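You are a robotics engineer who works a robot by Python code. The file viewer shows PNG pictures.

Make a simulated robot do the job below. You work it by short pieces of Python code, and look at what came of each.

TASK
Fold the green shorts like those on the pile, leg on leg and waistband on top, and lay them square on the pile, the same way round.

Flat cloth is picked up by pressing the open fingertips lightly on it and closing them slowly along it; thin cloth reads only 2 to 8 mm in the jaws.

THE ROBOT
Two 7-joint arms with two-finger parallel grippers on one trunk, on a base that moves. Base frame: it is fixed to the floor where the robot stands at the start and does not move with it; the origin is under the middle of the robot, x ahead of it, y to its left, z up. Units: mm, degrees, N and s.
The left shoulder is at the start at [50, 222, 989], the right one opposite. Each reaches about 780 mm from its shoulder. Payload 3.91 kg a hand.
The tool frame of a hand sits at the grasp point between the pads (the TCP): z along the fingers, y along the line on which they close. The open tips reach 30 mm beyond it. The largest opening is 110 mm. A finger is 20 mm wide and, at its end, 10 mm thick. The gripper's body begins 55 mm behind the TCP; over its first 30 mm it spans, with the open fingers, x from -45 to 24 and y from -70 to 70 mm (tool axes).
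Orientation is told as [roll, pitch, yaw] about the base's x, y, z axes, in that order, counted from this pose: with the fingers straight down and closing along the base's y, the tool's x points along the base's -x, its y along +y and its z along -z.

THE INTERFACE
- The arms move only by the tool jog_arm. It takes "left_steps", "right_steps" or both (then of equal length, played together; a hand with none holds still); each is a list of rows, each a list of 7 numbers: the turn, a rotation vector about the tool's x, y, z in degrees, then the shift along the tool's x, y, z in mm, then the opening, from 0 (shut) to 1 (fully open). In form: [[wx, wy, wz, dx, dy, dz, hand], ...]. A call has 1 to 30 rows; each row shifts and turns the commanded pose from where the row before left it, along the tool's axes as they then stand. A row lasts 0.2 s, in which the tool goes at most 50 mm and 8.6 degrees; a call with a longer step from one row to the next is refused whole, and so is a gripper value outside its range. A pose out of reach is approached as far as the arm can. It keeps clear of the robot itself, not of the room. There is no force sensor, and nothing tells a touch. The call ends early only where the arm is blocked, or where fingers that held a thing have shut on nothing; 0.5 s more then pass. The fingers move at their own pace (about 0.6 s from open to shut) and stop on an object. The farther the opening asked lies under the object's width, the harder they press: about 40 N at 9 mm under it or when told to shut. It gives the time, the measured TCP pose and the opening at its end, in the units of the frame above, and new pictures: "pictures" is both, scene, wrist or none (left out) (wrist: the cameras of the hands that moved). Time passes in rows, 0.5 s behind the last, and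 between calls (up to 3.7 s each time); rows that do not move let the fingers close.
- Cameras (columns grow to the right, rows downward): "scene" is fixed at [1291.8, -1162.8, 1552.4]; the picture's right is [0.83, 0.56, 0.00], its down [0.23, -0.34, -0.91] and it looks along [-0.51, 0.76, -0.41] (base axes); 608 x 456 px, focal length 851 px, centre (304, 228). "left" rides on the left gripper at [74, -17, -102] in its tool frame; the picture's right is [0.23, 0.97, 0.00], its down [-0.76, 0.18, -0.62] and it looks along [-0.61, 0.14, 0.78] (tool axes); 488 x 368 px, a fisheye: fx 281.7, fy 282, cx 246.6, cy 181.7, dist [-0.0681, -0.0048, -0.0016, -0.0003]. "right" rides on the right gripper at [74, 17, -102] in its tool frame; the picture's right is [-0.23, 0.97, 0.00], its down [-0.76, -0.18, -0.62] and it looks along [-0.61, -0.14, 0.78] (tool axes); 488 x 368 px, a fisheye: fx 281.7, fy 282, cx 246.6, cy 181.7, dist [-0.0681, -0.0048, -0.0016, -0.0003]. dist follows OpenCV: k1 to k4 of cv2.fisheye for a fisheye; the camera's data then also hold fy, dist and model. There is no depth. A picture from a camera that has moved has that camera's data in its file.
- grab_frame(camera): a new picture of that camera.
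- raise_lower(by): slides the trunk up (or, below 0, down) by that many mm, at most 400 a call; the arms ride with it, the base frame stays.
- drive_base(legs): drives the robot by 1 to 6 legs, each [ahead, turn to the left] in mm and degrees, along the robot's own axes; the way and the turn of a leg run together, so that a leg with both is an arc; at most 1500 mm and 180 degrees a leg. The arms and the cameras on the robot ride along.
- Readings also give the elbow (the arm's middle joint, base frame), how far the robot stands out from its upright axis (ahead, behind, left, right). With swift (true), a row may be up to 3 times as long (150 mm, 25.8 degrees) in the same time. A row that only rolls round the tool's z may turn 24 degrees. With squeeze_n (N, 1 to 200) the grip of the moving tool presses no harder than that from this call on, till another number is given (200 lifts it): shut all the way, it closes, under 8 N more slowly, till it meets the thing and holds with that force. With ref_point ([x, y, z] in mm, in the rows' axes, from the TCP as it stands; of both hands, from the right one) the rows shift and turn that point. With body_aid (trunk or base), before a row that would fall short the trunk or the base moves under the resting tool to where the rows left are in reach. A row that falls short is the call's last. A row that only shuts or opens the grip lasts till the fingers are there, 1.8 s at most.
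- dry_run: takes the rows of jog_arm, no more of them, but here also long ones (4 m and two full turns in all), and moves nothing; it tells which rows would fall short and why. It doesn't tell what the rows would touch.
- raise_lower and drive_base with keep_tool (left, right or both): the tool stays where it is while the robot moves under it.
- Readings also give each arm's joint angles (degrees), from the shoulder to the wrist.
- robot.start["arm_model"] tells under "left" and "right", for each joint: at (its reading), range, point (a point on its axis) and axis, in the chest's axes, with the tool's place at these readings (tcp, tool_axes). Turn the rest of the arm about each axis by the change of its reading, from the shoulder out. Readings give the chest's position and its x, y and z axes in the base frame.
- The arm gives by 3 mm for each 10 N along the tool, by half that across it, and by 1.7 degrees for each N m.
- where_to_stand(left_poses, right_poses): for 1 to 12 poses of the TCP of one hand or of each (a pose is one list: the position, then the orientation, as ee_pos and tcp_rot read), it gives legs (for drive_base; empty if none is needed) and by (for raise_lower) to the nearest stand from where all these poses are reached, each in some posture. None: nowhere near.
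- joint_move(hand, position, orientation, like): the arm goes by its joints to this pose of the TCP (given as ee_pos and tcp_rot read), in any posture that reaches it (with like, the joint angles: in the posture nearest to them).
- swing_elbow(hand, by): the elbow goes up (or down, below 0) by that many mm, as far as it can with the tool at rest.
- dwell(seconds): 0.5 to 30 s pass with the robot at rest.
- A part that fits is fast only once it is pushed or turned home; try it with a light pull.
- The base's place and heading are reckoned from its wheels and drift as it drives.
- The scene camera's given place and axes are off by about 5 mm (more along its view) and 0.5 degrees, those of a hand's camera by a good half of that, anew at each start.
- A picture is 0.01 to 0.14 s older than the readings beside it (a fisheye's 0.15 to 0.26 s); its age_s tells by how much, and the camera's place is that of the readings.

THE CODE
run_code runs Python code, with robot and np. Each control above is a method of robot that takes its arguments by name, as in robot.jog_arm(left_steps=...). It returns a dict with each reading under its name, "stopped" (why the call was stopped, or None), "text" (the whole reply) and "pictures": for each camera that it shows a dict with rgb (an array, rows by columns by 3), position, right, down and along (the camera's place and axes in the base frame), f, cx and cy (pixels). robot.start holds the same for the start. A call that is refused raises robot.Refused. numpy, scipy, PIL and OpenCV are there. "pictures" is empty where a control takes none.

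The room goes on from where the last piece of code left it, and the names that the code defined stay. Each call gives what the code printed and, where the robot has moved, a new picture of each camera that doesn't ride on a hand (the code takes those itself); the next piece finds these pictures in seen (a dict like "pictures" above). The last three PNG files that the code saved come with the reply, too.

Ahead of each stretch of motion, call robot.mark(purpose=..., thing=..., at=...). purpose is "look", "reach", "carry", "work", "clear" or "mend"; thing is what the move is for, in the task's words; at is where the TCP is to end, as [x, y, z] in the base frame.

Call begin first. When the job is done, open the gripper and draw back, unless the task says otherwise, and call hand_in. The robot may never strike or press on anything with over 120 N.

Request:
begin()

```text
The code runs in /workdir/runs/start0.
time: 0.0
left_ee_pos: [464.7, 162.1, 1067.1]
left_tcp_rot: [-0.1, -0.1, 0.0]
left_opening: 110.0
left_joint angles: [142.5, 22.9, -125.0, 72.1, -43.0, 97.4, -142.8]
left_elbow: [230.0, 323.0, 1205.0]
right_ee_pos: [306.3, -150.7, 1104.3]
right_tcp_rot: [-0.2, 0.0, -0.1]
right_opening: 110.0
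right_joint angles: [155.2, 36.9, -109.9, 100.6, -36.7, 103.4, -119.1]
right_elbow: [161.0, -386.0, 1213.0]
trunk travel left (down, up): [-231.0, 251.0]
robot x, y, heading: [-2.8, -3.3, 0.1]
stands out: [510.0, 290.0, 400.0, 450.0]
chest position: [0.0, 0.0, 989.2]
chest axes: [[1.0, 0.0, 0.0], [0.0, 1.0, 0.0], [0.0, 0.0, 1.0]]
at 0 s; pictures: scene
```

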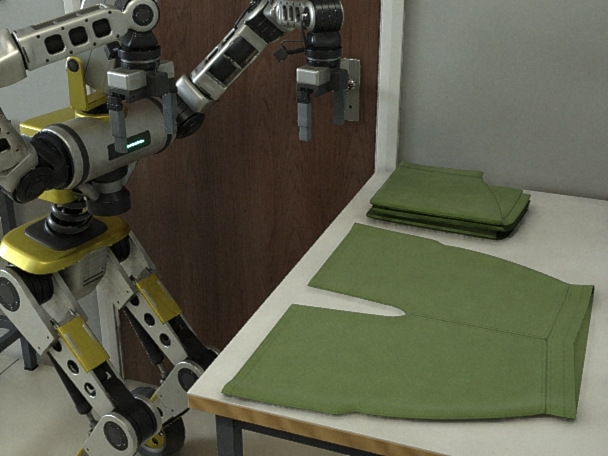

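```python
from PIL import Image
import cv2, json
print({k:(v if k not in('pictures',) else list(v.keys())) for k,v in robot.start.items()})
P={}
for c in ['scene','left','right']:
    r=robot.grab_frame(camera=c)
    p=r['pictures'][c]; P[c]=p
    print(c,{k:v for k,v in p.items() if k!='rgb'})
    im=Image.fromarray(p['rgb']); im.resize((im.width*2,im.height*2),Image.LANCZOS).save(c+'.png')
```

```text
{'stopped': None, 'text': 'time: 0.0\nleft_ee_pos: [464.7, 162.1, 1067.1]\nleft_tcp_rot: [-0.1, -0.1, 0.0]\nleft_opening: 110.0\nleft_joint angles: [142.5, 22.9, -125.0, 72.1, -43.0, 97.4, -142.8]\nleft_elbow: [230.0, 323.0, 1205.0]\nright_ee_pos: [306.3, -150.7, 1104.3]\nright_tcp_rot: [-0.2, 0.0, -0.1]\nright_opening: 110.0\nright_joint angles: [155.2, 36.9, -109.9, 100.6, -36.7, 103.4, -119.1]\nright_elbow: [161.0, -386.0, 1213.0]\ntrunk travel left (down, up): [-231.0, 251.0]\nrobot x, y, heading: [-2.8, -3.3, 0.1]\nstands out: [510.0, 290.0, 400.0, 450.0]\nchest position: [0.0, 0.0, 989.2]\nchest axes: [[1.0, 0.0, 0.0], [0.0, 1.0, 0.0], [0.0, 0.0, 1.0]]', 'time': 0.0, 'left_ee_pos': [464.7, 162.1, 1067.1], 'left_tcp_rot': [-0.1, -0.1, 0.0], 'left_opening': 110.0, 'left_joint angles': [142.5, 22.9, -125.0, 72.1, -43.0, 97.4, -142.8], 'left_elbow': [230.0, 323.0, 1205.0], 'right_ee_pos': [306.3, -150.7, 1104.3], 'right_tcp_rot': [-0.2, 0.0, -0.1], 'right_opening': 110.0, 'right_joint angles': [155.2, 36.9, -109.9, 100.6, -36.7, 103.4, -119.1], 'right_elbow': [161.0, -386.0, 1213.0], 'trunk travel left (down, up)': [-231.0, 251.0], 'robot x, y, heading': [-2.8, -3.3, 0.1], 'stands out': [510.0, 290.0, 400.0, 450.0], 'chest position': [0.0, 0.0, 989.2], 'chest axes': [[1.0, 0.0, 0.0], [0.0, 1.0, 0.0], [0.0, 0.0, 1.0]], 'pictures': ['scene', 'right', 'left'], 'arm_model':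 {'left': {'at': [142.47, 22.87, -125.02, 72.14, -43.0, 97.4, -142.83], 'range': [[-66.0, 170.0], [-23.0, 147.0], [-147.0, 147.0], [2.0, 144.0], [-164.0, 164.0], [-115.0, 115.0], [-172.0, 172.0]], 'point': [[50.0, 157.8, 0.0], [50.0, 222.2, 0.0], [100.1, 256.9, 65.2], [230.0, 322.8, 215.5], [309.5, 279.7, 242.1], [464.2, 162.3, 267.9], [464.3, 162.3, 212.9]], 'axis': [[0.0, -1.0, 0.0], [-0.793, 0.0, 0.6092], [-0.5613, -0.3887, -0.7307], [0.5136, 0.5287, -0.6758], [-0.7899, 0.599, -0.1317], [0.6042, 0.7968, 0.0004], [-0.0025, 0.0014, 1.0]], 'slides': [False, False, False, False, False, False, False], 'tcp': [464.7, 162.1, 77.9], 'tool_axes': [[-1.0, 0.0001, -0.0025], [0.0001, 1.0, -0.0014], [0.0025, -0.0014, -1.0]]}, 'right': {'at': [155.15, 36.88, -109.91, 100.57, -36.65, 103.43, -119.1], 'range': [[-66.0, 170.0], [-23.0, 147.0], [-147.0, 147.0], [2.0, 144.0], [-164.0, 164.0], [-115.0, 115.0], [-172.0, 172.0]], 'point': [[50.0, -157.8, 0.0], [50.0, -222.2, 0.0], [80.0, -275.8, 64.8], [160.9, -385.8, 223.4], [213.4, -316.5, 260.2], [306.4, -150.2, 305.1], [306.4, -150.3, 250.1]], 'axis': [[0.0, -1.0, 0.0], [0.9074, 0.0, -0.4202], [0.3361, -0.6001, 0.7259], [-0.7673, 0.2724, 0.5805], [0.4752, 0.8495, 0.2295], [-0.8727, 0.4883, -0.0006], [-0.0008, -0.0028, -1.0]], 'slides': [False, False, False, False, False, False, False], 'tcp': [306.3, -150.7, 115.1], 'tool_axes': [[-1.0, 0.0022, 0.0008], [0.0022, 1.0, -0.0028], [-0.0008, -0.0028, -1.0]]}}}
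scene {'position': array([ 1291.8, -1162.8,  1552.4]), 'right': array([0.8319, 0.555 , 0.    ]), 'down': array([ 0.2262, -0.339 , -0.9132]), 'along': array([-0.5068,  0.7596, -0.4075]), 'f': 850.9, 'cx': 304.0, 'cy': 228.0, 'age_s': 0.023}
left {'position': array([ 391. ,  144.3, 1170.3]), 'right': array([-0.2263,  0.9741, -0.0027]), 'down': array([0.7601, 0.1784, 0.6249]), 'along': array([ 0.6091,  0.1394, -0.7807]), 'f': 281.7, 'cx': 246.6, 'cy': 181.7, 'fy': 282.0, 'dist': array([-0.0681, -0.0048, -0.0016, -0.0003]), 'model': 'fisheye', 'age_s': 0.186}
right {'position': array([ 233.2, -132.2, 1208.3]), 'right': array([ 0.23  ,  0.9731, -0.0035]), 'down': array([ 0.7615, -0.1777,  0.6233]), 'along': array([ 0.606 , -0.1461, -0.782 ]), 'f': 281.7, 'cx': 246.6, 'cy': 181.7, 'fy': 282.0, 'dist': array([-0.0681, -0.0048, -0.0016, -0.0003]), 'model': 'fisheye', 'age_s': 0.235}
at 0 s; pictures: scene.png, left.png, right.png
```

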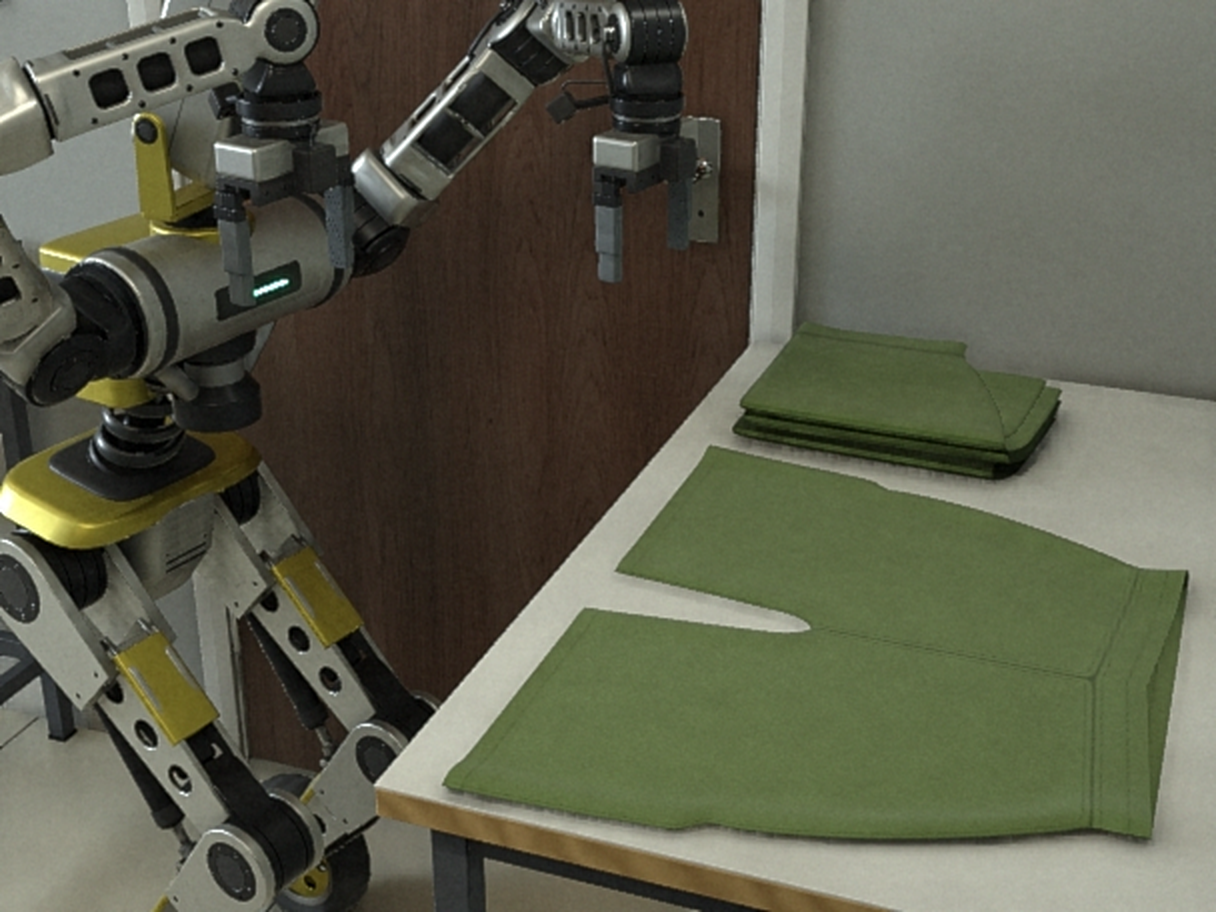

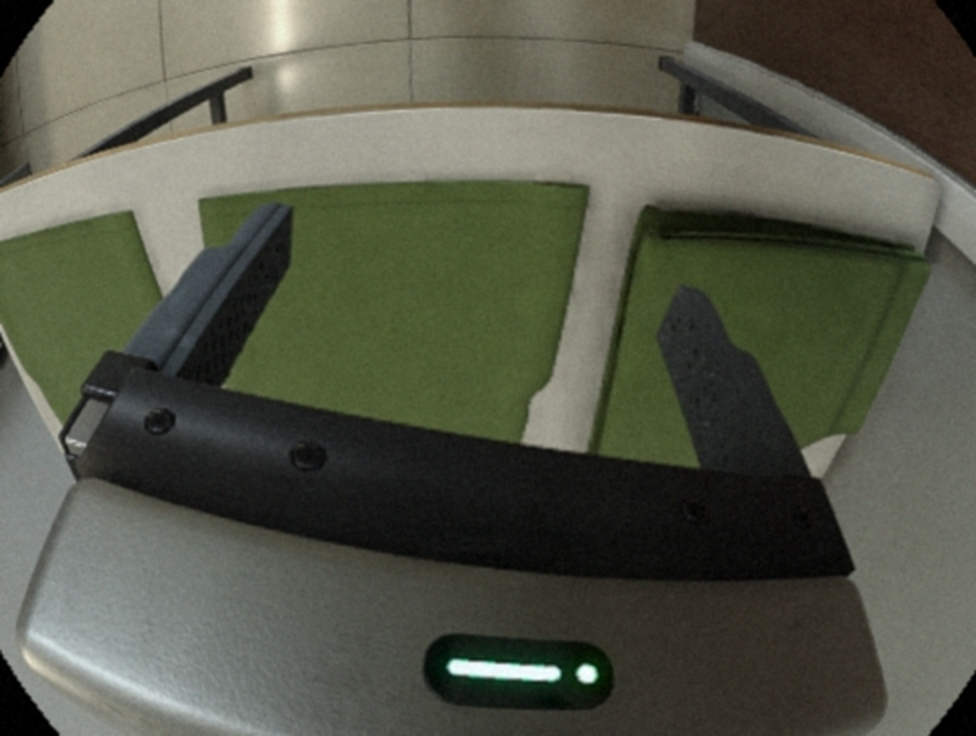

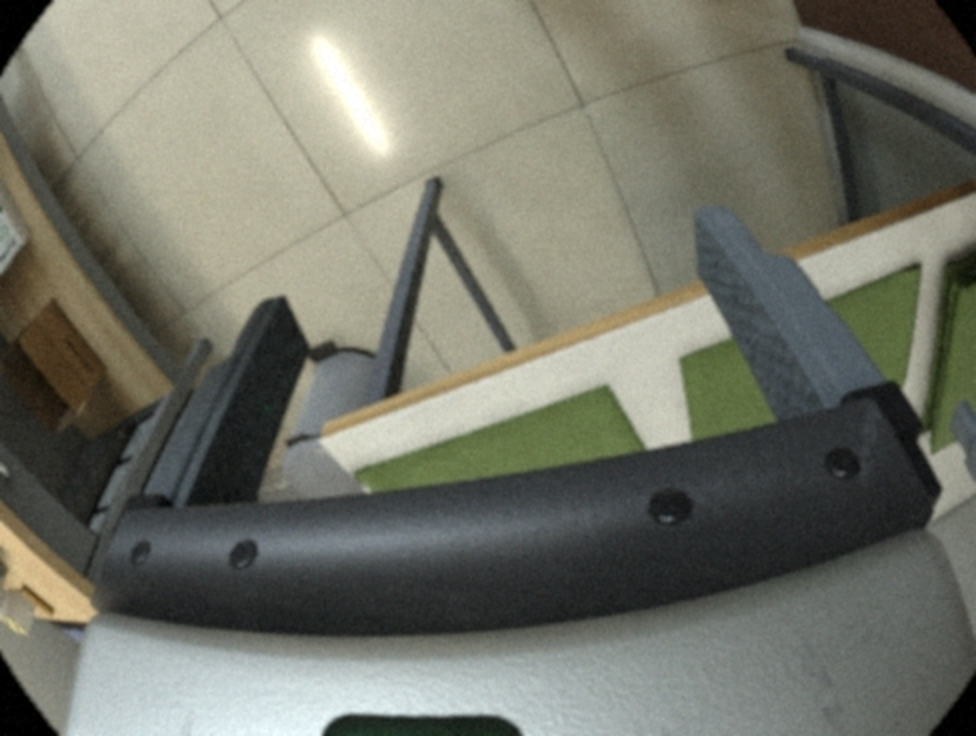

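```python
def ray(p,u,v):
    if p.get('model')=='fisheye':
        K=np.array([[p['f'],0,p['cx']],[0,p['fy'],p['cy']],[0,0,1]])
        x,y=cv2.fisheye.undistortPoints(np.array([[[u,v]]],float),K,np.array(p['dist'],float))[0,0]
    else:
        x,y=(u-p['cx'])/p['f'],(v-p['cy'])/p['f']
    d=x*np.array(p['right'])+y*np.array(p['down'])+np.array(p['along'])
    return np.array(p['position'],float),d/np.linalg.norm(d)
def proj(p,X):
    X=np.asarray(X,float); D=X-np.array(p['position'])
    x=D@p['right'];y=D@p['down'];z=D@p['along']
    if p.get('model')=='fisheye':
        r=np.hypot(x,y)+1e-9; th=np.arctan2(r,z); k=p['dist']
        td=th*(1+k[0]*th**2+k[1]*th**4+k[2]*th**6+k[3]*th**8)
        return np.stack([p['cx']+p['f']*td*x/r,p['cy']+p['fy']*td*y/r],-1)
    return np.stack([p['cx']+p['f']*x/z,p['cy']+p['f']*y/z],-1)
def tri(obs):
    A=np.zeros((3,3));b=np.zeros(3)
    for p,u,v in obs:
        o,d=ray(p,u,v);M=np.eye(3)-np.outer(d,d);A+=M;b+=M@o
    X=np.linalg.solve(A,b)
    return X,[np.round(proj(p,X)-[u,v],1) for p,u,v in obs]
def onz(p,u,v,z):
    o,d=ray(p,u,v); return o+d*(z-o[2])/d[2]
def h(p,u,v,s=2): return (p,(u+.5)/s-.5,(v+.5)/s-.5)
S,L,R=P['scene'],P['left'],P['right']
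for nm,o in dict(LO=[h(S,710,446),h(L,588,185),h(R,920,264)],LI=[h(S,616,571),h(L,199,199),h(R,680,358)],RI=[h(S,583,608),h(L,132,211),h(R,608,385)],RO=[h(S,443,782),h(R,354,471)],TC=[h(S,376,786),h(R,322,434)],pile=[h(S,805,322),h(L,930,260)]).items():
    X,e=tri(o);print(nm,X.round(1),e)
    print('   ',tri(o[:2])[0].round(1))
def crop(p,box,s,name):
    im=Image.fromarray(p['rgb']).crop(box); im.resize((im.width*s,im.height*s),Image.BICUBIC).save(name)
crop(S,(350,145,550,255),6,'a.png')
crop(L,(290,70,488,260),5,'b.png')
```

```text
LO [491.5 223.9 847.5] [array([-0.2,  1.6]), array([-1.4, -2. ]), array([2.1, 1.5])]
    [491.8 225.  851.2]
LI [552.2 -37.  836.6] [array([1.6, 1.3]), array([-3.3, -1.6]), array([ 2.4, -0.3])]
    [550.6 -33.  837.4]
RI [ 566.9 -104.9  835.5] [array([3.5, 1.1]), array([-3.9, -2.3]), array([ 2., -1.])]
    [ 564.9 -100.7  835.3]
RO [ 624.5 -376.   838.4] [array([ 0.6, -0.2]), array([-0.4, -0.2])]
    [ 624.5 -376.   838.4]
TC [ 576.5 -394.3  826.9] [array([ 0.8, -0.2]), array([-0.5, -0.3])]
    [ 576.5 -394.3  826.9]
pile [446.9 500.2 888.2] [array([-2.8,  2.9]), array([2.6, 5.5])]
    [446.9 500.2 888.2]
at 0 s; pictures: a.png, b.png
```

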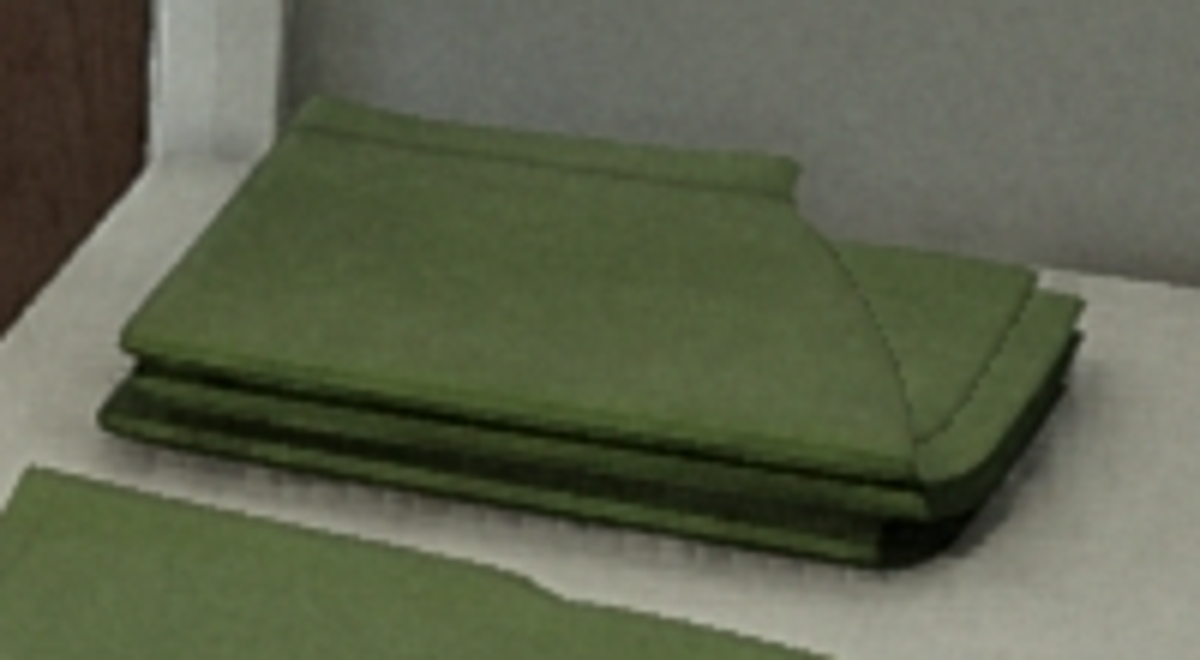

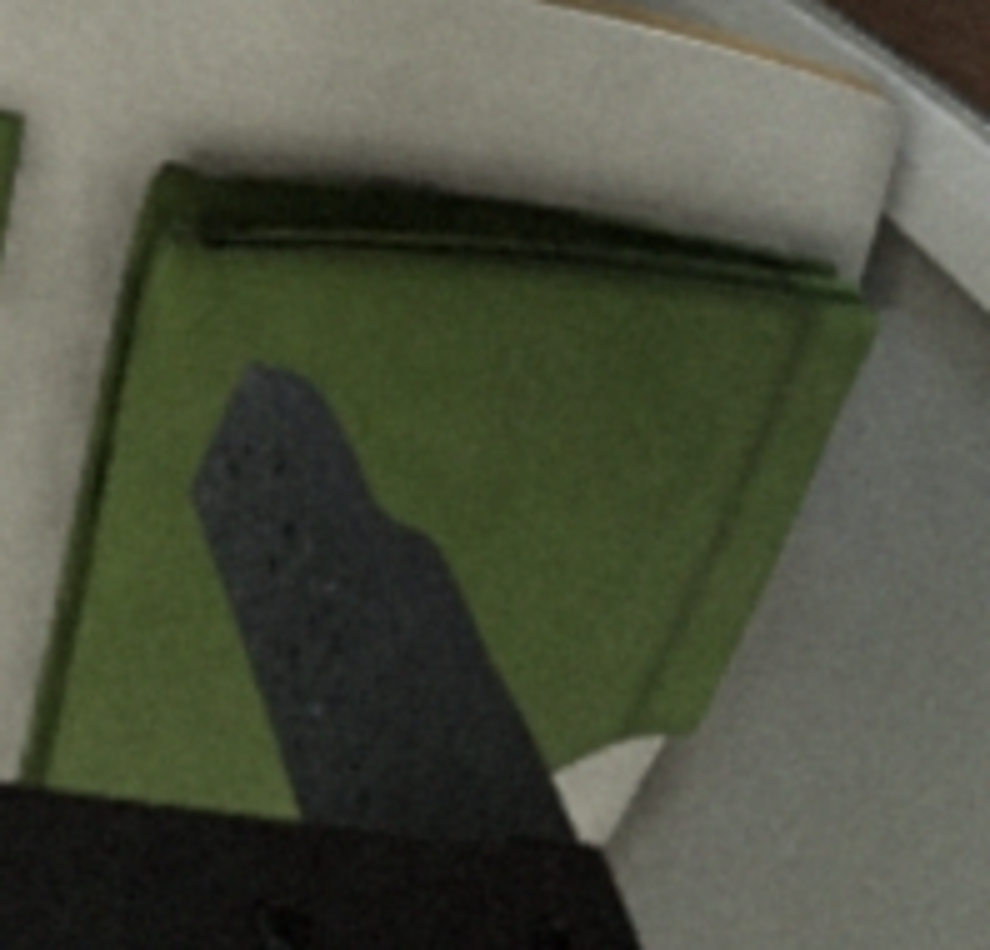

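```python
def top(p,z,name=None,xr=(350,1250),yr=(-480,680),s=1.0,grid=True,pts=()):
    # image: up=+x, left=+y
    xs=np.arange(xr[1],xr[0],-1/s);ys=np.arange(yr[1],yr[0],-1/s)
    X,Y=np.meshgrid(xs,ys,indexing='ij')
    uv=proj(p,np.stack([X,Y,np.full_like(X,z)],-1)).astype(np.float32)
    im=cv2.remap(p['rgb'],uv[...,0],uv[...,1],cv2.INTER_CUBIC)
    im=np.clip(im.astype(float)*1.3,0,255).astype(np.uint8).copy()
    if grid:
        ov=im.copy()
        for x in range(int(np.ceil(xr[0]/50)*50),xr[1],50):
            r=int((xr[1]-x)*s);cv2.line(ov,(0,r),(im.shape[1],r),(255,255,255) if x%100 else (0,255,255),1)
        for y in range(int(np.ceil(yr[0]/50)*50),yr[1],50):
            c=int((yr[1]-y)*s);cv2.line(ov,(c,0),(c,im.shape[0]),(255,255,255) if y%100 else (0,255,255),1)
        im=cv2.addWeighted(ov,.25,im,.75,0)
        for x in range(int(np.ceil(xr[0]/100)*100),xr[1],100):
            cv2.putText(im,str(x),(2,int((xr[1]-x)*s)-2),0,.45,(255,0,0),1)
        for y in range(int(np.ceil(yr[0]/100)*100),yr[1],100):
            cv2.putText(im,str(y),(int((yr[1]-y)*s)+2,12),0,.45,(255,0,0),1)
    for q in pts:
        cv2.circle(im,(int((yr[1]-q[1])*s),int((xr[1]-q[0])*s)),3,(255,0,255),-1)
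    if name: Image.fromarray(im).save(name)
    return im
top(S,836,'a.png');top(L,836,'b.png');top(S,875,'c.png',xr=(350,900),yr=(200,680),s=2)
```

```text
at 0 s; pictures: a.png, b.png, c.png
```

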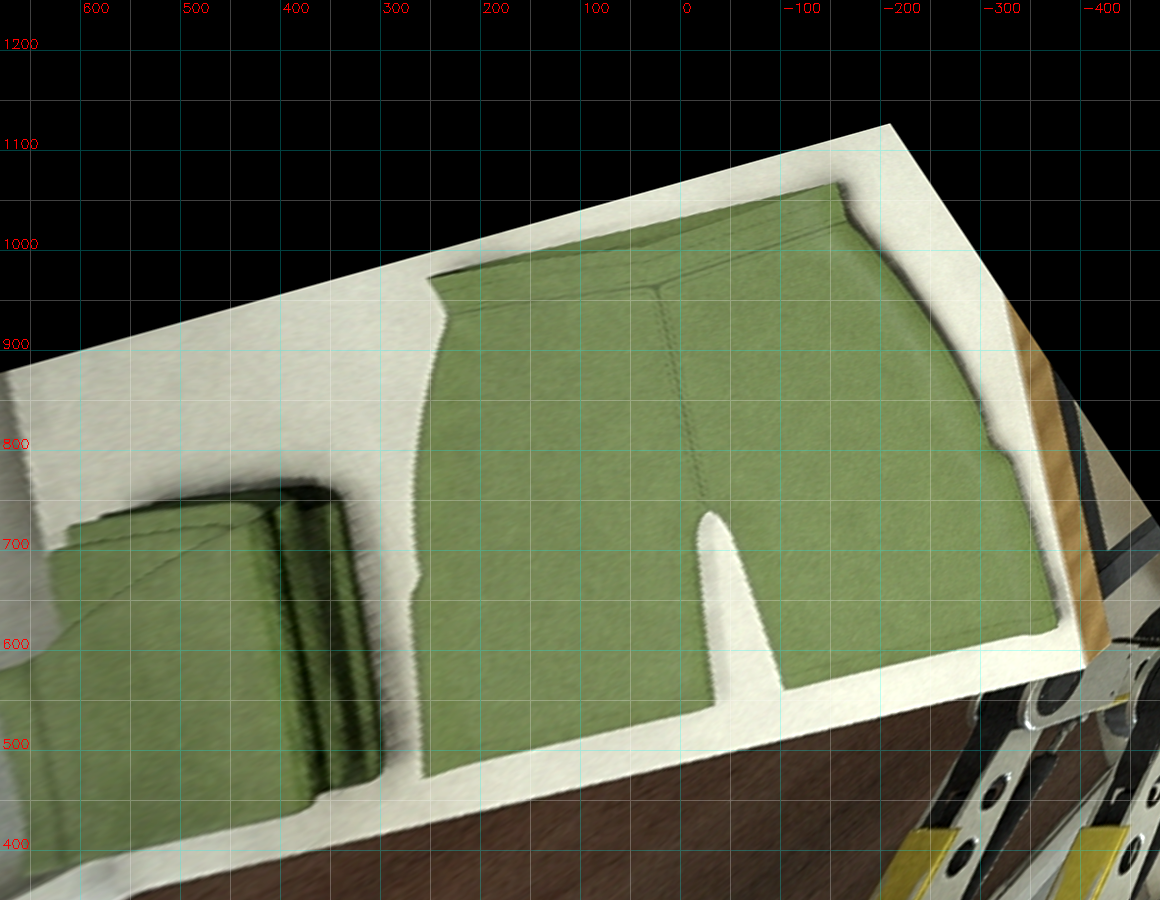

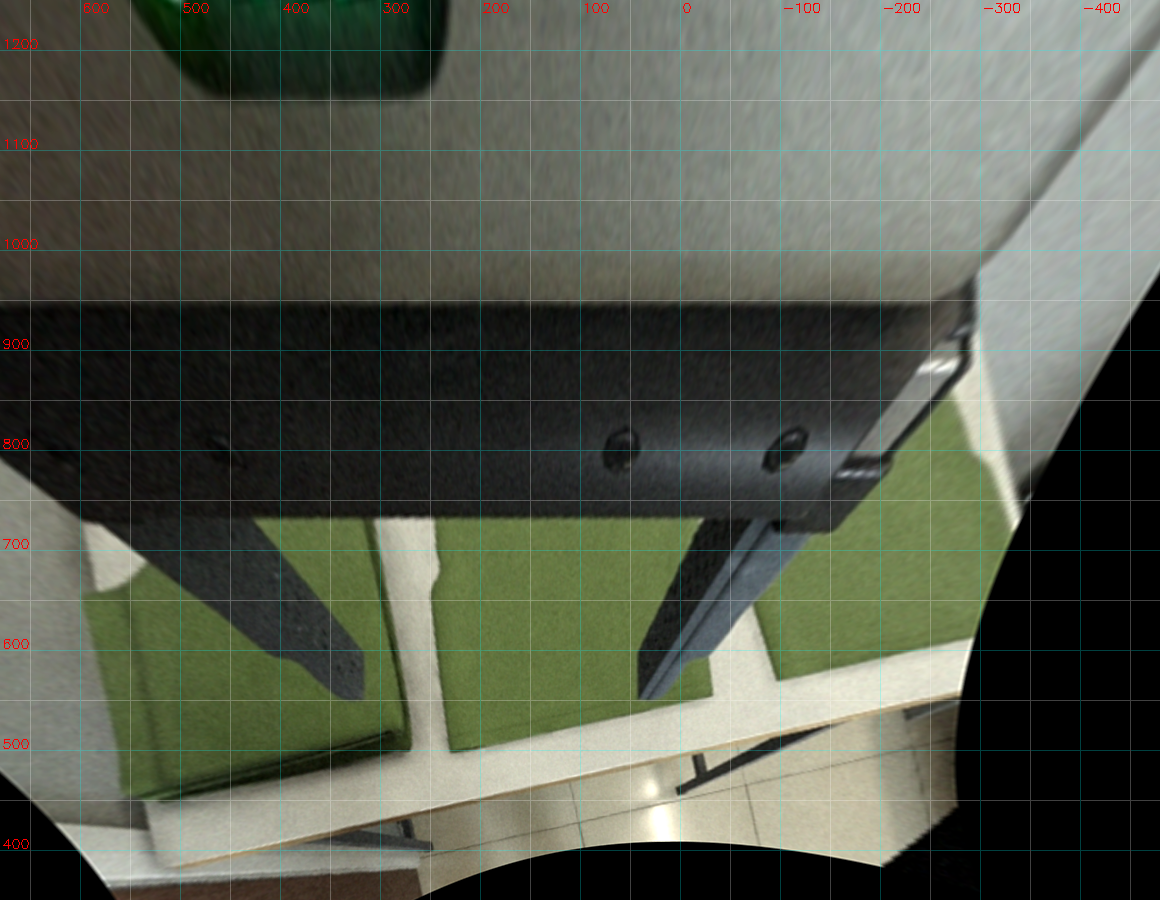

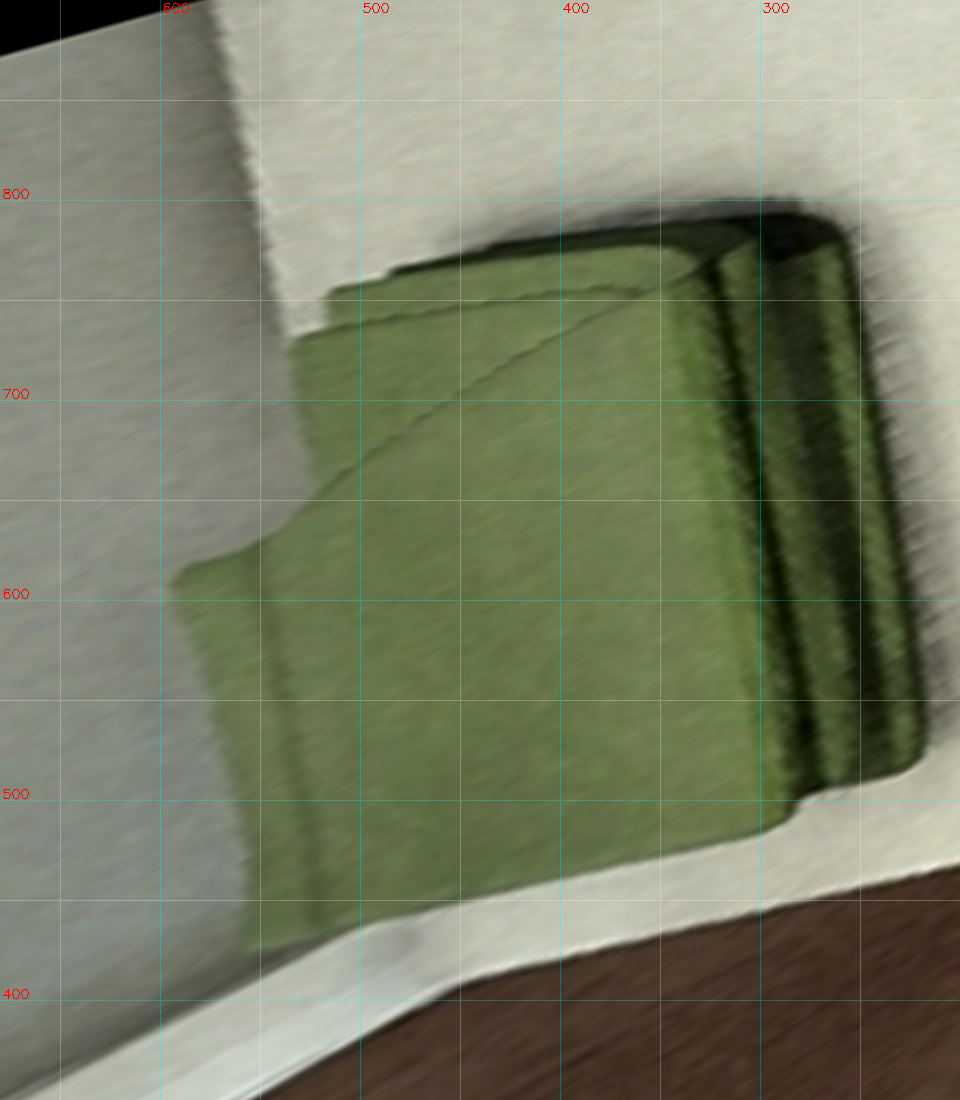

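```python
def ony(p,u,v,y):
    o,d=ray(p,u,v); return o+d*(y-o[1])/d[1]
im=Image.fromarray(S['rgb']).crop((0,60,260,456)); im=im.resize((im.width*3,im.height*3),Image.BICUBIC)
a=np.array(im); a=np.clip(255*(a/255.)**0.7,0,255).astype(np.uint8).copy()
def pp(X):
    q=proj(S,X); return (int((q[0]+.5)*3),int((q[1]-60+.5)*3))
for x in range(-200,401,100):
    cv2.line(a,pp([x,0,0]),pp([x,0,1100]),(255,0,0),1); cv2.putText(a,str(x),pp([x,0,900]),0,.5,(255,255,0),1)
for z in range(0,1101,100):
    cv2.line(a,pp([-200,0,z]),pp([400,0,z]),(255,0,0),1); cv2.putText(a,str(z),pp([300,0,z]),0,.5,(0,255,255),1)
Image.fromarray(a).save('a.png')
# table edges
for z in (825,830,835):
    A=onz(*h(S,376,786),z);B=onz(*h(S,750,346),z);C=onz(*h(S,900,911),z)
    d=B-A;e=C-A
    print(z,A.round(),B.round(),np.degrees(np.arctan2(-d[0],d[1])),np.degrees(np.arctan2(e[1],e[0])))
    print('  L',onz(*h(L,936,178),z).round(),onz(*h(L,480,108),z).round(),onz(*h(L,0,191),z).round())
    print('  R',onz(*h(R,322,434),z).round(),onz(*h(R,660,308),z).round(),onz(*h(R,975,191),z).round())
    print('  wall',onz(*h(S,1060,381),z).round(),onz(*h(S,1215,400),z).round())
print(robot.where_to_stand(left_poses=[[620,-340,860,0,0,0]],right_poses=[[1030,-140,860,0,0,0]])['text'])
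```

```text
825 [ 574. -393.  825.] [347. 566. 825.] 13.309163964356792 12.481364952907574
  L [381. 523. 825.] [466. 152. 825.] [ 564. -294.  825.]
  R [ 579. -395.  825.] [504. -55. 825.] [424. 321. 825.]
  wall [705. 664. 825.] [872. 705. 825.]
830 [ 579. -399.  830.] [353. 555. 830.] 13.309163964356797 12.481364952907581
  L [381. 517. 830.] [465. 152. 830.] [ 561. -288.  830.]
  R [ 575. -391.  830.] [500. -56. 830.] [421. 315. 830.]
  wall [709. 652. 830.] [875. 692. 830.]
835 [ 584. -404.  835.] [360. 543. 835.] 13.309163964356792 12.48136495290757
  L [381. 512. 835.] [464. 152. 835.] [ 559. -282.  835.]
  R [ 570. -388.  835.] [497. -57. 835.] [419. 309. 835.]
  wall [713. 639. 835.] [877. 680. 835.]
legs: None
by: None
at 0 s; pictures: scene, a.png
```

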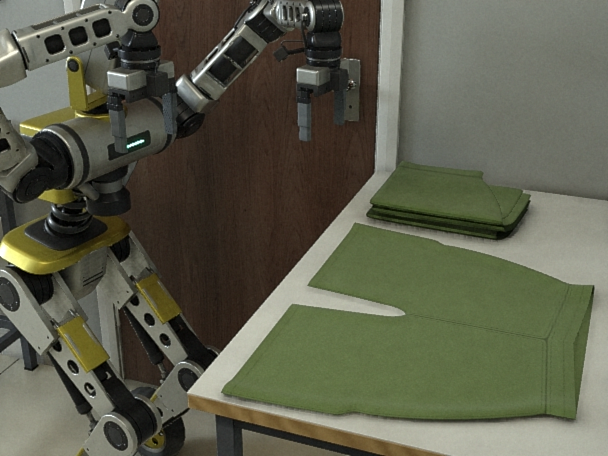

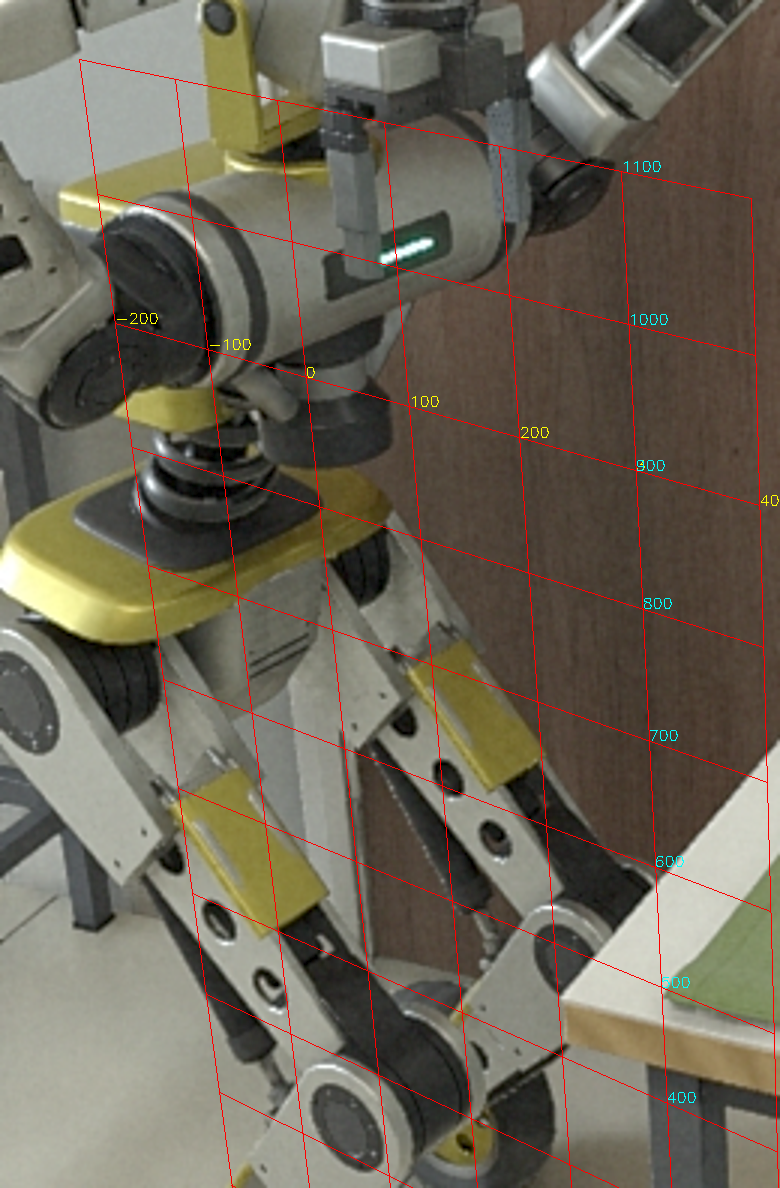

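```python
import time
from scipy.optimize import least_squares
from scipy.spatial.transform import Rotation as Rot
TH=np.radians(12.5)
def T(X): X=np.asarray(X,float); return np.array([np.cos(TH)*X[0]+np.sin(TH)*X[1],-np.sin(TH)*X[0]+np.cos(TH)*X[1],*X[2:]])
def B(X): X=np.asarray(X,float); return np.array([np.cos(TH)*X[0]-np.sin(TH)*X[1],np.sin(TH)*X[0]+np.cos(TH)*X[1],*X[2:]])
print('foot R',T(onz(*h(R,432,180),0)).round(),T(onz(*h(L,250,72),0)).round())
print('foot L',T(onz(*h(R,790,53),0)).round(),T(onz(*h(L,662,62),0)).round())
def sym(a,b):
    f=lambda X:np.r_[proj(S,[X[0],-X[1],X[2]])-np.array(a)/2,proj(S,X)-np.array(b)/2]
    r=least_squares(f,[0,150,500]);return r.x.round(),r.fun.round(1)
print('plate low outer',sym((172,745),(360,626)),'plate low inner',sym((217,716),(328,645)))
print('plate top outer',sym((115,654),(305,548)))
for y in (-170,-200,-230): print('knee c',ony(*h(S,232,868),y).round(),'front',ony(*h(S,277,880),y).round(),'hip',ony(*h(S,2,497),y).round())
print('lidar',ony(*h(S,218,420),0).round(),ony(*h(S,260,410),20).round())
print('wheel',ony(*h(S,320,880),170).round(),ony(*h(S,370,880),200).round())
t=time.time();r=robot.dry_run(left_steps=[[0,0,0,-200,0,100,1],[0,0,0,-200,0,0,1]],right_steps=[[0,0,0,-200,0,100,1],[0,0,0,-200,0,0,1]]);print(r,time.time()-t)
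```

```text
foot R [ 525. -497.    0.] [ 539. -479.    0.]
foot L [533. 417.   0.] [535. 407.   0.]
plate low outer (array([ 59., 151., 536.]), array([-0.2, -0.3,  0.2,  0.3])) plate low inner (array([ 64.,  89., 541.]), array([-0.2, -0.3,  0.2,  0.3]))
plate top outer (array([-18., 147., 620.]), array([-0.1, -0.2,  0.1,  0.3]))
knee c [ 154. -170.  428.] front [ 219. -170.  441.] hip [-139. -170.  783.]
knee c [ 188. -200.  462.] front [ 252. -200.  475.] hip [ -96. -200.  806.]
knee c [ 222. -230.  496.] front [ 284. -230.  508.] hip [ -52. -230.  829.]
lidar [ 14.   0. 847.] [ 58.  20. 862.]
wheel [-65. 170.  97.] [ -2. 200. 105.]
{'stopped': None, 'text': 'left hand would fall short: row 1, 2 (row 1: joint 7 at its end (1 is at the shoulder); short by 73.0 mm and 0.0 degrees; no clear posture reaches the last pose from here; it does with the base 300.0 mm ahead and 0.0 to the left; with body_aid the robot looks for a place from which the rows are in reach)\nright hand would fall short: row 2 (row 2: the arm is stretched; short by 111.0 mm and 0.0 degrees; no clear posture reaches the last pose from here; it does with the base 200.0 mm ahead and 0.0 to the left; with body_aid the robot looks for a place from which the rows are in reach)', 'left hand would fall short': 'row 1, 2 (row 1: joint 7 at its end (1 is at the shoulder); short by 73.0 mm and 0.0 degrees; no clear posture reaches the last pose from here; it does with the base 300.0 mm ahead and 0.0 to the left; with body_aid the robot looks for a place from which the rows are in reach)', 'right hand would fall short': 'row 2 (row 2: the arm is stretched; short by 111.0 mm and 0.0 degrees; no clear posture reaches the last pose from here; it does with the base 200.0 mm ahead and 0.0 to the left; with body_aid the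 robot looks for a place from which the rows are in reach)', 'pictures': {}} 0.5819637775421143
at 0 s; pictures: scene
```

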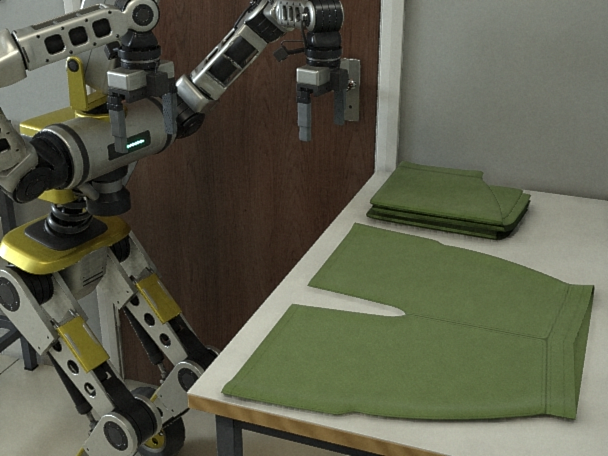

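```python
AM=robot.start['arm_model']
R0=np.diag([-1.,1,-1])
def rpy2R(r): return Rot.from_euler('xyz',r,degrees=True).as_matrix()@R0
def R2rpy(Rm): return Rot.from_matrix(Rm@R0.T).as_euler('xyz',degrees=True)
def rodr(a,t):
    K=np.array([[0,-a[2],a[1]],[a[2],0,-a[0]],[-a[1],a[0],0]]);return np.eye(3)+np.sin(t)*K+(1-np.cos(t))*K@K
MOD={s:dict(at=np.array(AM[s]['at']),pt=np.array(AM[s]['point']),ax=np.array([np.array(a)/np.linalg.norm(a) for a in AM[s]['axis']]),rng=np.array(AM[s]['range']),tcp=np.array(AM[s]['tcp']),R=np.array(AM[s]['tool_axes']).T) for s in AM}
def fk(s,q):
    m=MOD[s];Rm=np.eye(3);t=np.zeros(3);pts=[];axs=[]
    for i in range(7):
        p=Rm@m['pt'][i]+t;a=Rm@m['ax'][i];pts.append(p);axs.append(a)
        Ri=rodr(a,np.radians(q[i]-m['at'][i]));Rm=Ri@Rm;t=Ri@(t-p)+p
    return Rm@m['tcp']+t,Rm@m['R'],np.array(pts),np.array(axs)
for s in('left','right'):
    p,Rm,pts,axs=fk(s,np.zeros(7));print(s,p.round(),Rm.round(2),pts.round(),axs.round(2),sep='\n')
    for q in ([90,10,-90,20,0,90,0],[90,10,0,20,0,-90,0],[90,10,-90,20,-90,90,0],[90,10,-90,20,90,90,0]):
        p,Rm,pts,axs=fk(s,q);print(q,p.round(),R2rpy(Rm).round(),pts[3].round())
```

```text
left
[  50.  222. -776.]
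[[-1.  0.  0.]
 [ 0.  1.  0.]
 [-0.  0. -1.]]
[[  50.  158.    0.]
 [  50.  222.    0.]
 [  50.  222.  -89.]
 [  70.  222. -298.]
 [  50.  222. -390.]
 [  50.  222. -586.]
 [  50.  222. -641.]]
[[ 0. -1.  0.]
 [ 1.  0. -0.]
 [ 0. -0.  1.]
 [ 0. -1. -0.]
 [ 0. -0.  1.]
 [ 0. -1. -0.]
 [-0. -0.  1.]]
[90, 10, -90, 20, 0, 90, 0] [601.  37.  -0.] [ 90.   0. 170.] [347. 254.  -0.]
[90, 10, 0, 20, 0, -90, 0] [680. 333. -79.] [ -0. -20.  10.] [343. 274.  20.]
[90, 10, -90, 20, -90, 90, 0] [ 634.  224. -190.] [  0.  -0. 170.] [347. 254.  -0.]
[90, 10, -90, 20, 90, 90, 0] [634. 224. 190.] [-180.    0.  170.] [347. 254.  -0.]
right
[  50. -222. -776.]
[[-1. -0.  0.]
 [-0.  1.  0.]
 [-0.  0. -1.]]
[[  50. -158.    0.]
 [  50. -222.    0.]
 [  50. -222.  -89.]
 [  70. -222. -298.]
 [  50. -222. -390.]
 [  50. -222. -586.]
 [  50. -222. -641.]]
[[ 0. -1.  0.]
 [-1.  0. -0.]
 [ 0.  0. -1.]
 [-0. -1. -0.]
 [ 0.  0. -1.]
 [-0. -1. -0.]
 [ 0.  0. -1.]]
[90, 10, -90, 20, 0, 90, 0] [601. -37.   0.] [ -90.    0. -170.] [ 347. -254.    0.]
[90, 10, 0, 20, 0, -90, 0] [ 680. -333.  -79.] [  0. -20. -10.] [ 343. -274.   20.]
[90, 10, -90, 20, -90, 90, 0] [ 634. -224. -190.] [   0.    0. -170.] [ 347. -254.    0.]
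[90, 10, -90, 20, 90, 90, 0] [ 634. -224.  190.] [-180.    0. -170.] [ 347. -254.    0.]
at 0 s; pictures: none, as the robot has not moved
```

```python
def avg(cam,n=6):
    ps=[robot.grab_frame(camera=cam)['pictures'][cam] for _ in range(n)]
    p=dict(ps[-1]);p['rgb']=np.mean([q['rgb'] for q in ps],0).round().astype(np.uint8);return p
r=robot.grab_frame(camera='scene');print(r['text'])
S0,L0,R0p=avg('scene'),avg('left'),avg('right')
print(robot.grab_frame(camera='scene').get('time'))
def finger_lines(pos,Rm,op):
    out=[]
    for sg in(-1,1):
        y0,y1=sg*op/2,sg*(op/2+10)
        c=[[-10,y0],[10,y0],[10,y1],[-10,y1]]
        for i in range(4):
            out.append([[*c[i],30],[*c[(i+1)%4],30]]);out.append([[*c[i],30],[*c[i],-10]])
    return np.array(out,float)@Rm.T+pos
def view(p,box,s,lines=(),pts=(),name=None,gam=0.8,ticks=True):
    im=Image.fromarray(p['rgb']).crop(box);a=np.array(im.resize((im.width*s,im.height*s),Image.BICUBIC))
    a=np.clip(255*(a/255.)**gam,0,255).astype(np.uint8).copy()
    f=lambda X:tuple(int(round(v)) for v in (proj(p,X)-box[:2]+.5)*s-.5)
    for l in lines: cv2.line(a,f(l[0]),f(l[1]),(255,0,0),1)
    for q in pts: cv2.circle(a,f(q),3,(255,0,255),1)
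    if ticks:
        st=10 if s>=5 else 20
        for u in range(-(-box[0]//st)*st,box[2],st):
            x=int((u-box[0]+.5)*s);cv2.line(a,(x,0),(x,8),(255,255,0),1);cv2.putText(a,str(u),(x-12,20),0,.35,(255,255,0),1)
        for v in range(-(-box[1]//st)*st,box[3],st):
            y=int((v-box[1]+.5)*s);cv2.line(a,(0,y),(8,y),(255,255,0),1);cv2.putText(a,str(v),(10,y+4),0,.35,(255,255,0),1)
    if name: Image.fromarray(a).save(name)
    return a
st=robot.start
fl=finger_lines(np.array(st['left_ee_pos']),rpy2R(st['left_tcp_rot']),110);fr=finger_lines(np.array(st['right_ee_pos']),rpy2R(st['right_tcp_rot']),110)
a=view(S0,(285,80,365,160),8,fl);b=view(S0,(100,80,180,160),8,fr)
Image.fromarray(np.hstack([b,a])).save('a.png')
view(L0,(0,0,488,260),3,fl,name='b.png');view(R0p,(0,0,488,260),3,fr,name='c.png')
```

```text
taken
None
at 0 s; pictures: a.png, b.png, c.png
```

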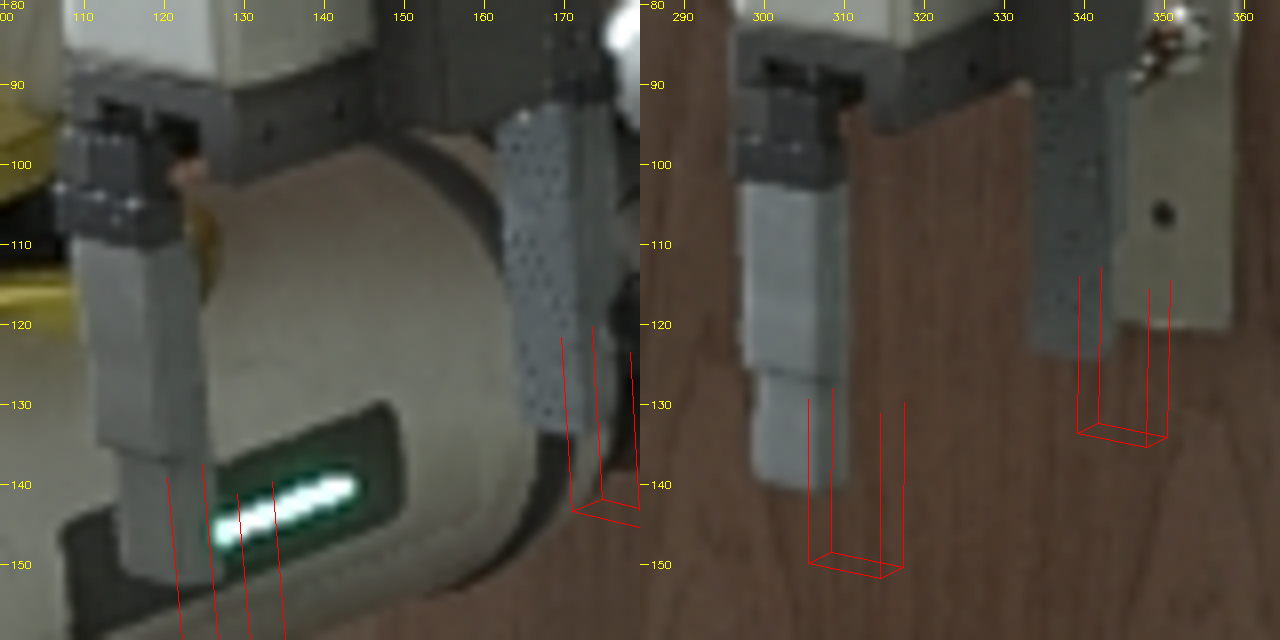

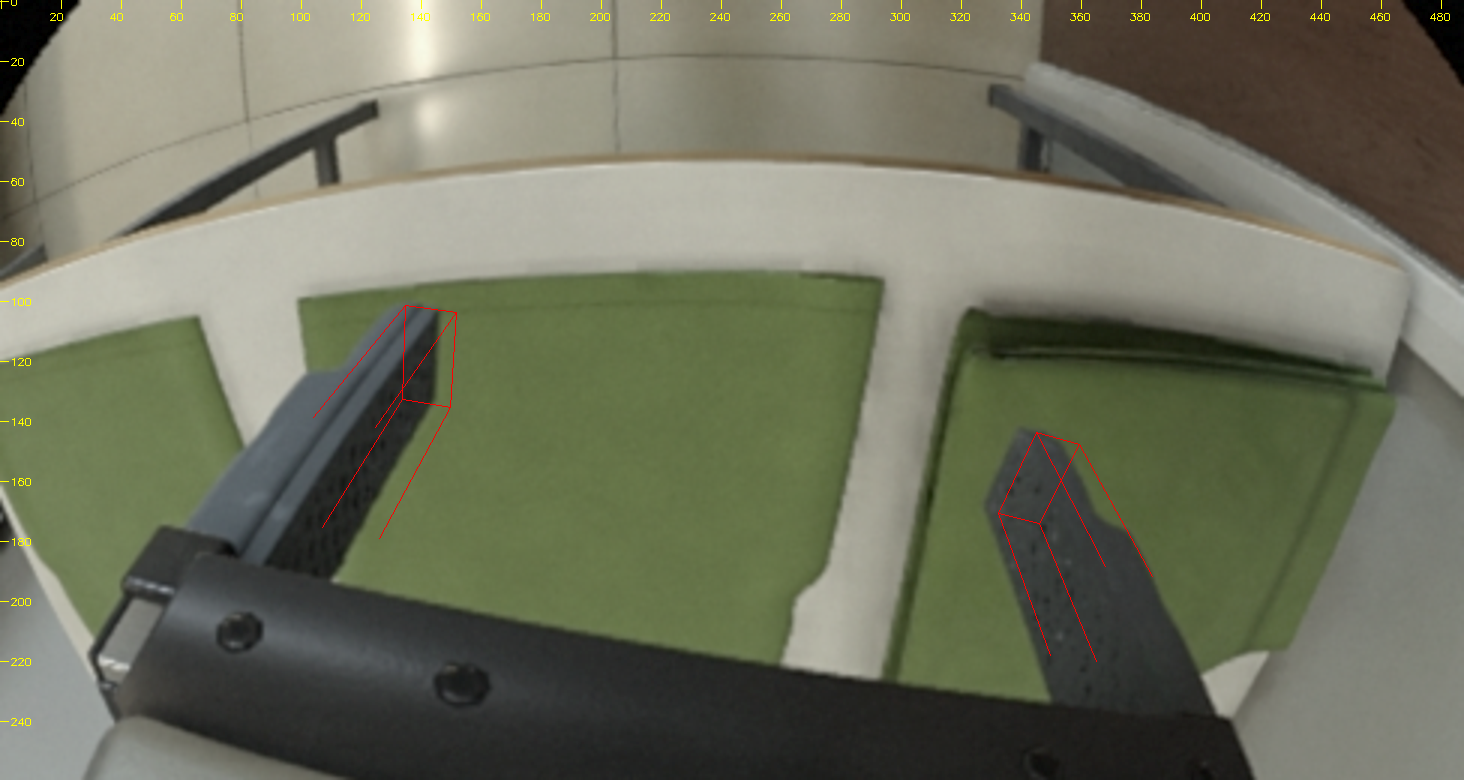

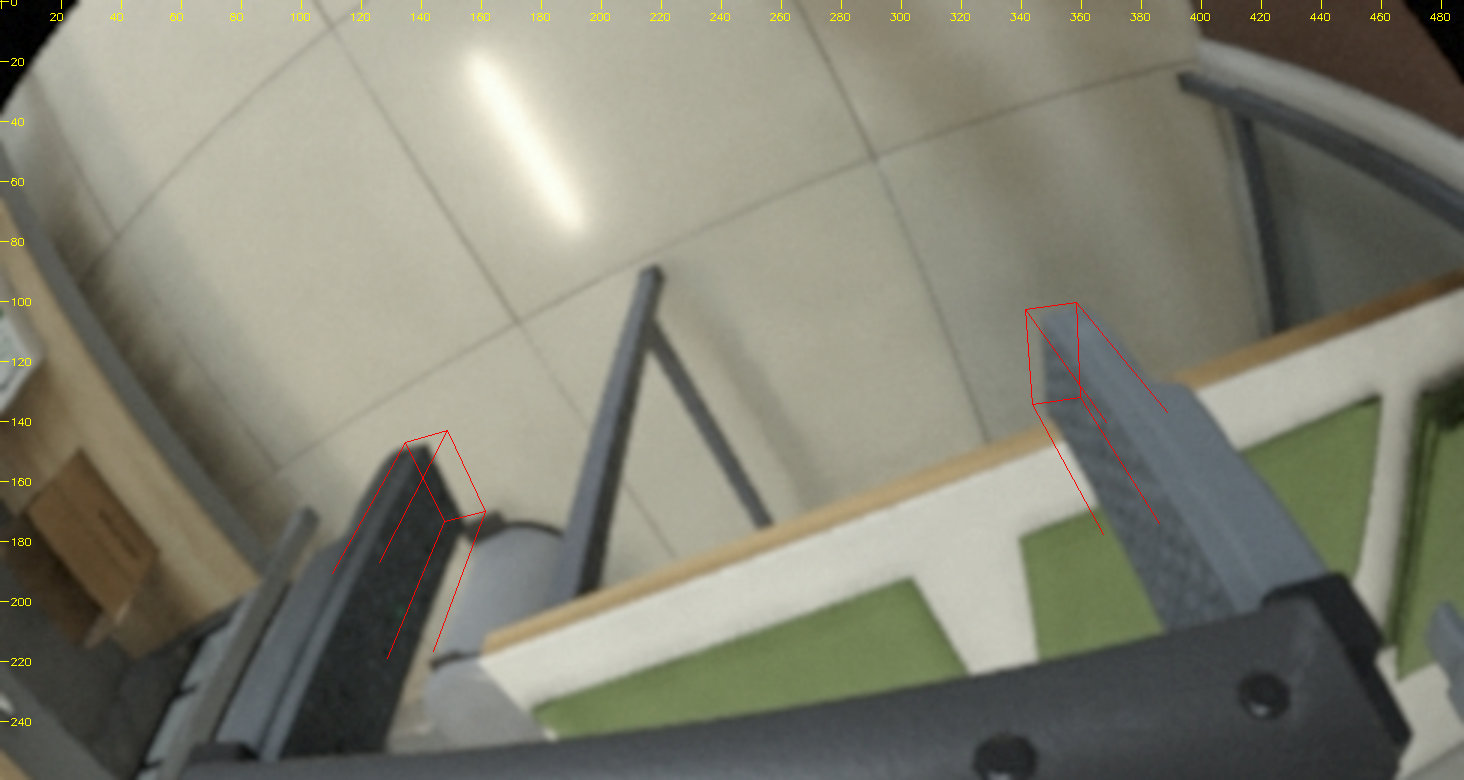

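```python
view(S0,(180,210,420,430),6,name='a.png')
view(S0,(400,220,608,440),6,name='b.png')
view(S0,(355,150,545,250),8,name='c.png',gam=0.6)
```

```text
at 0 s; pictures: a.png, b.png, c.png
```

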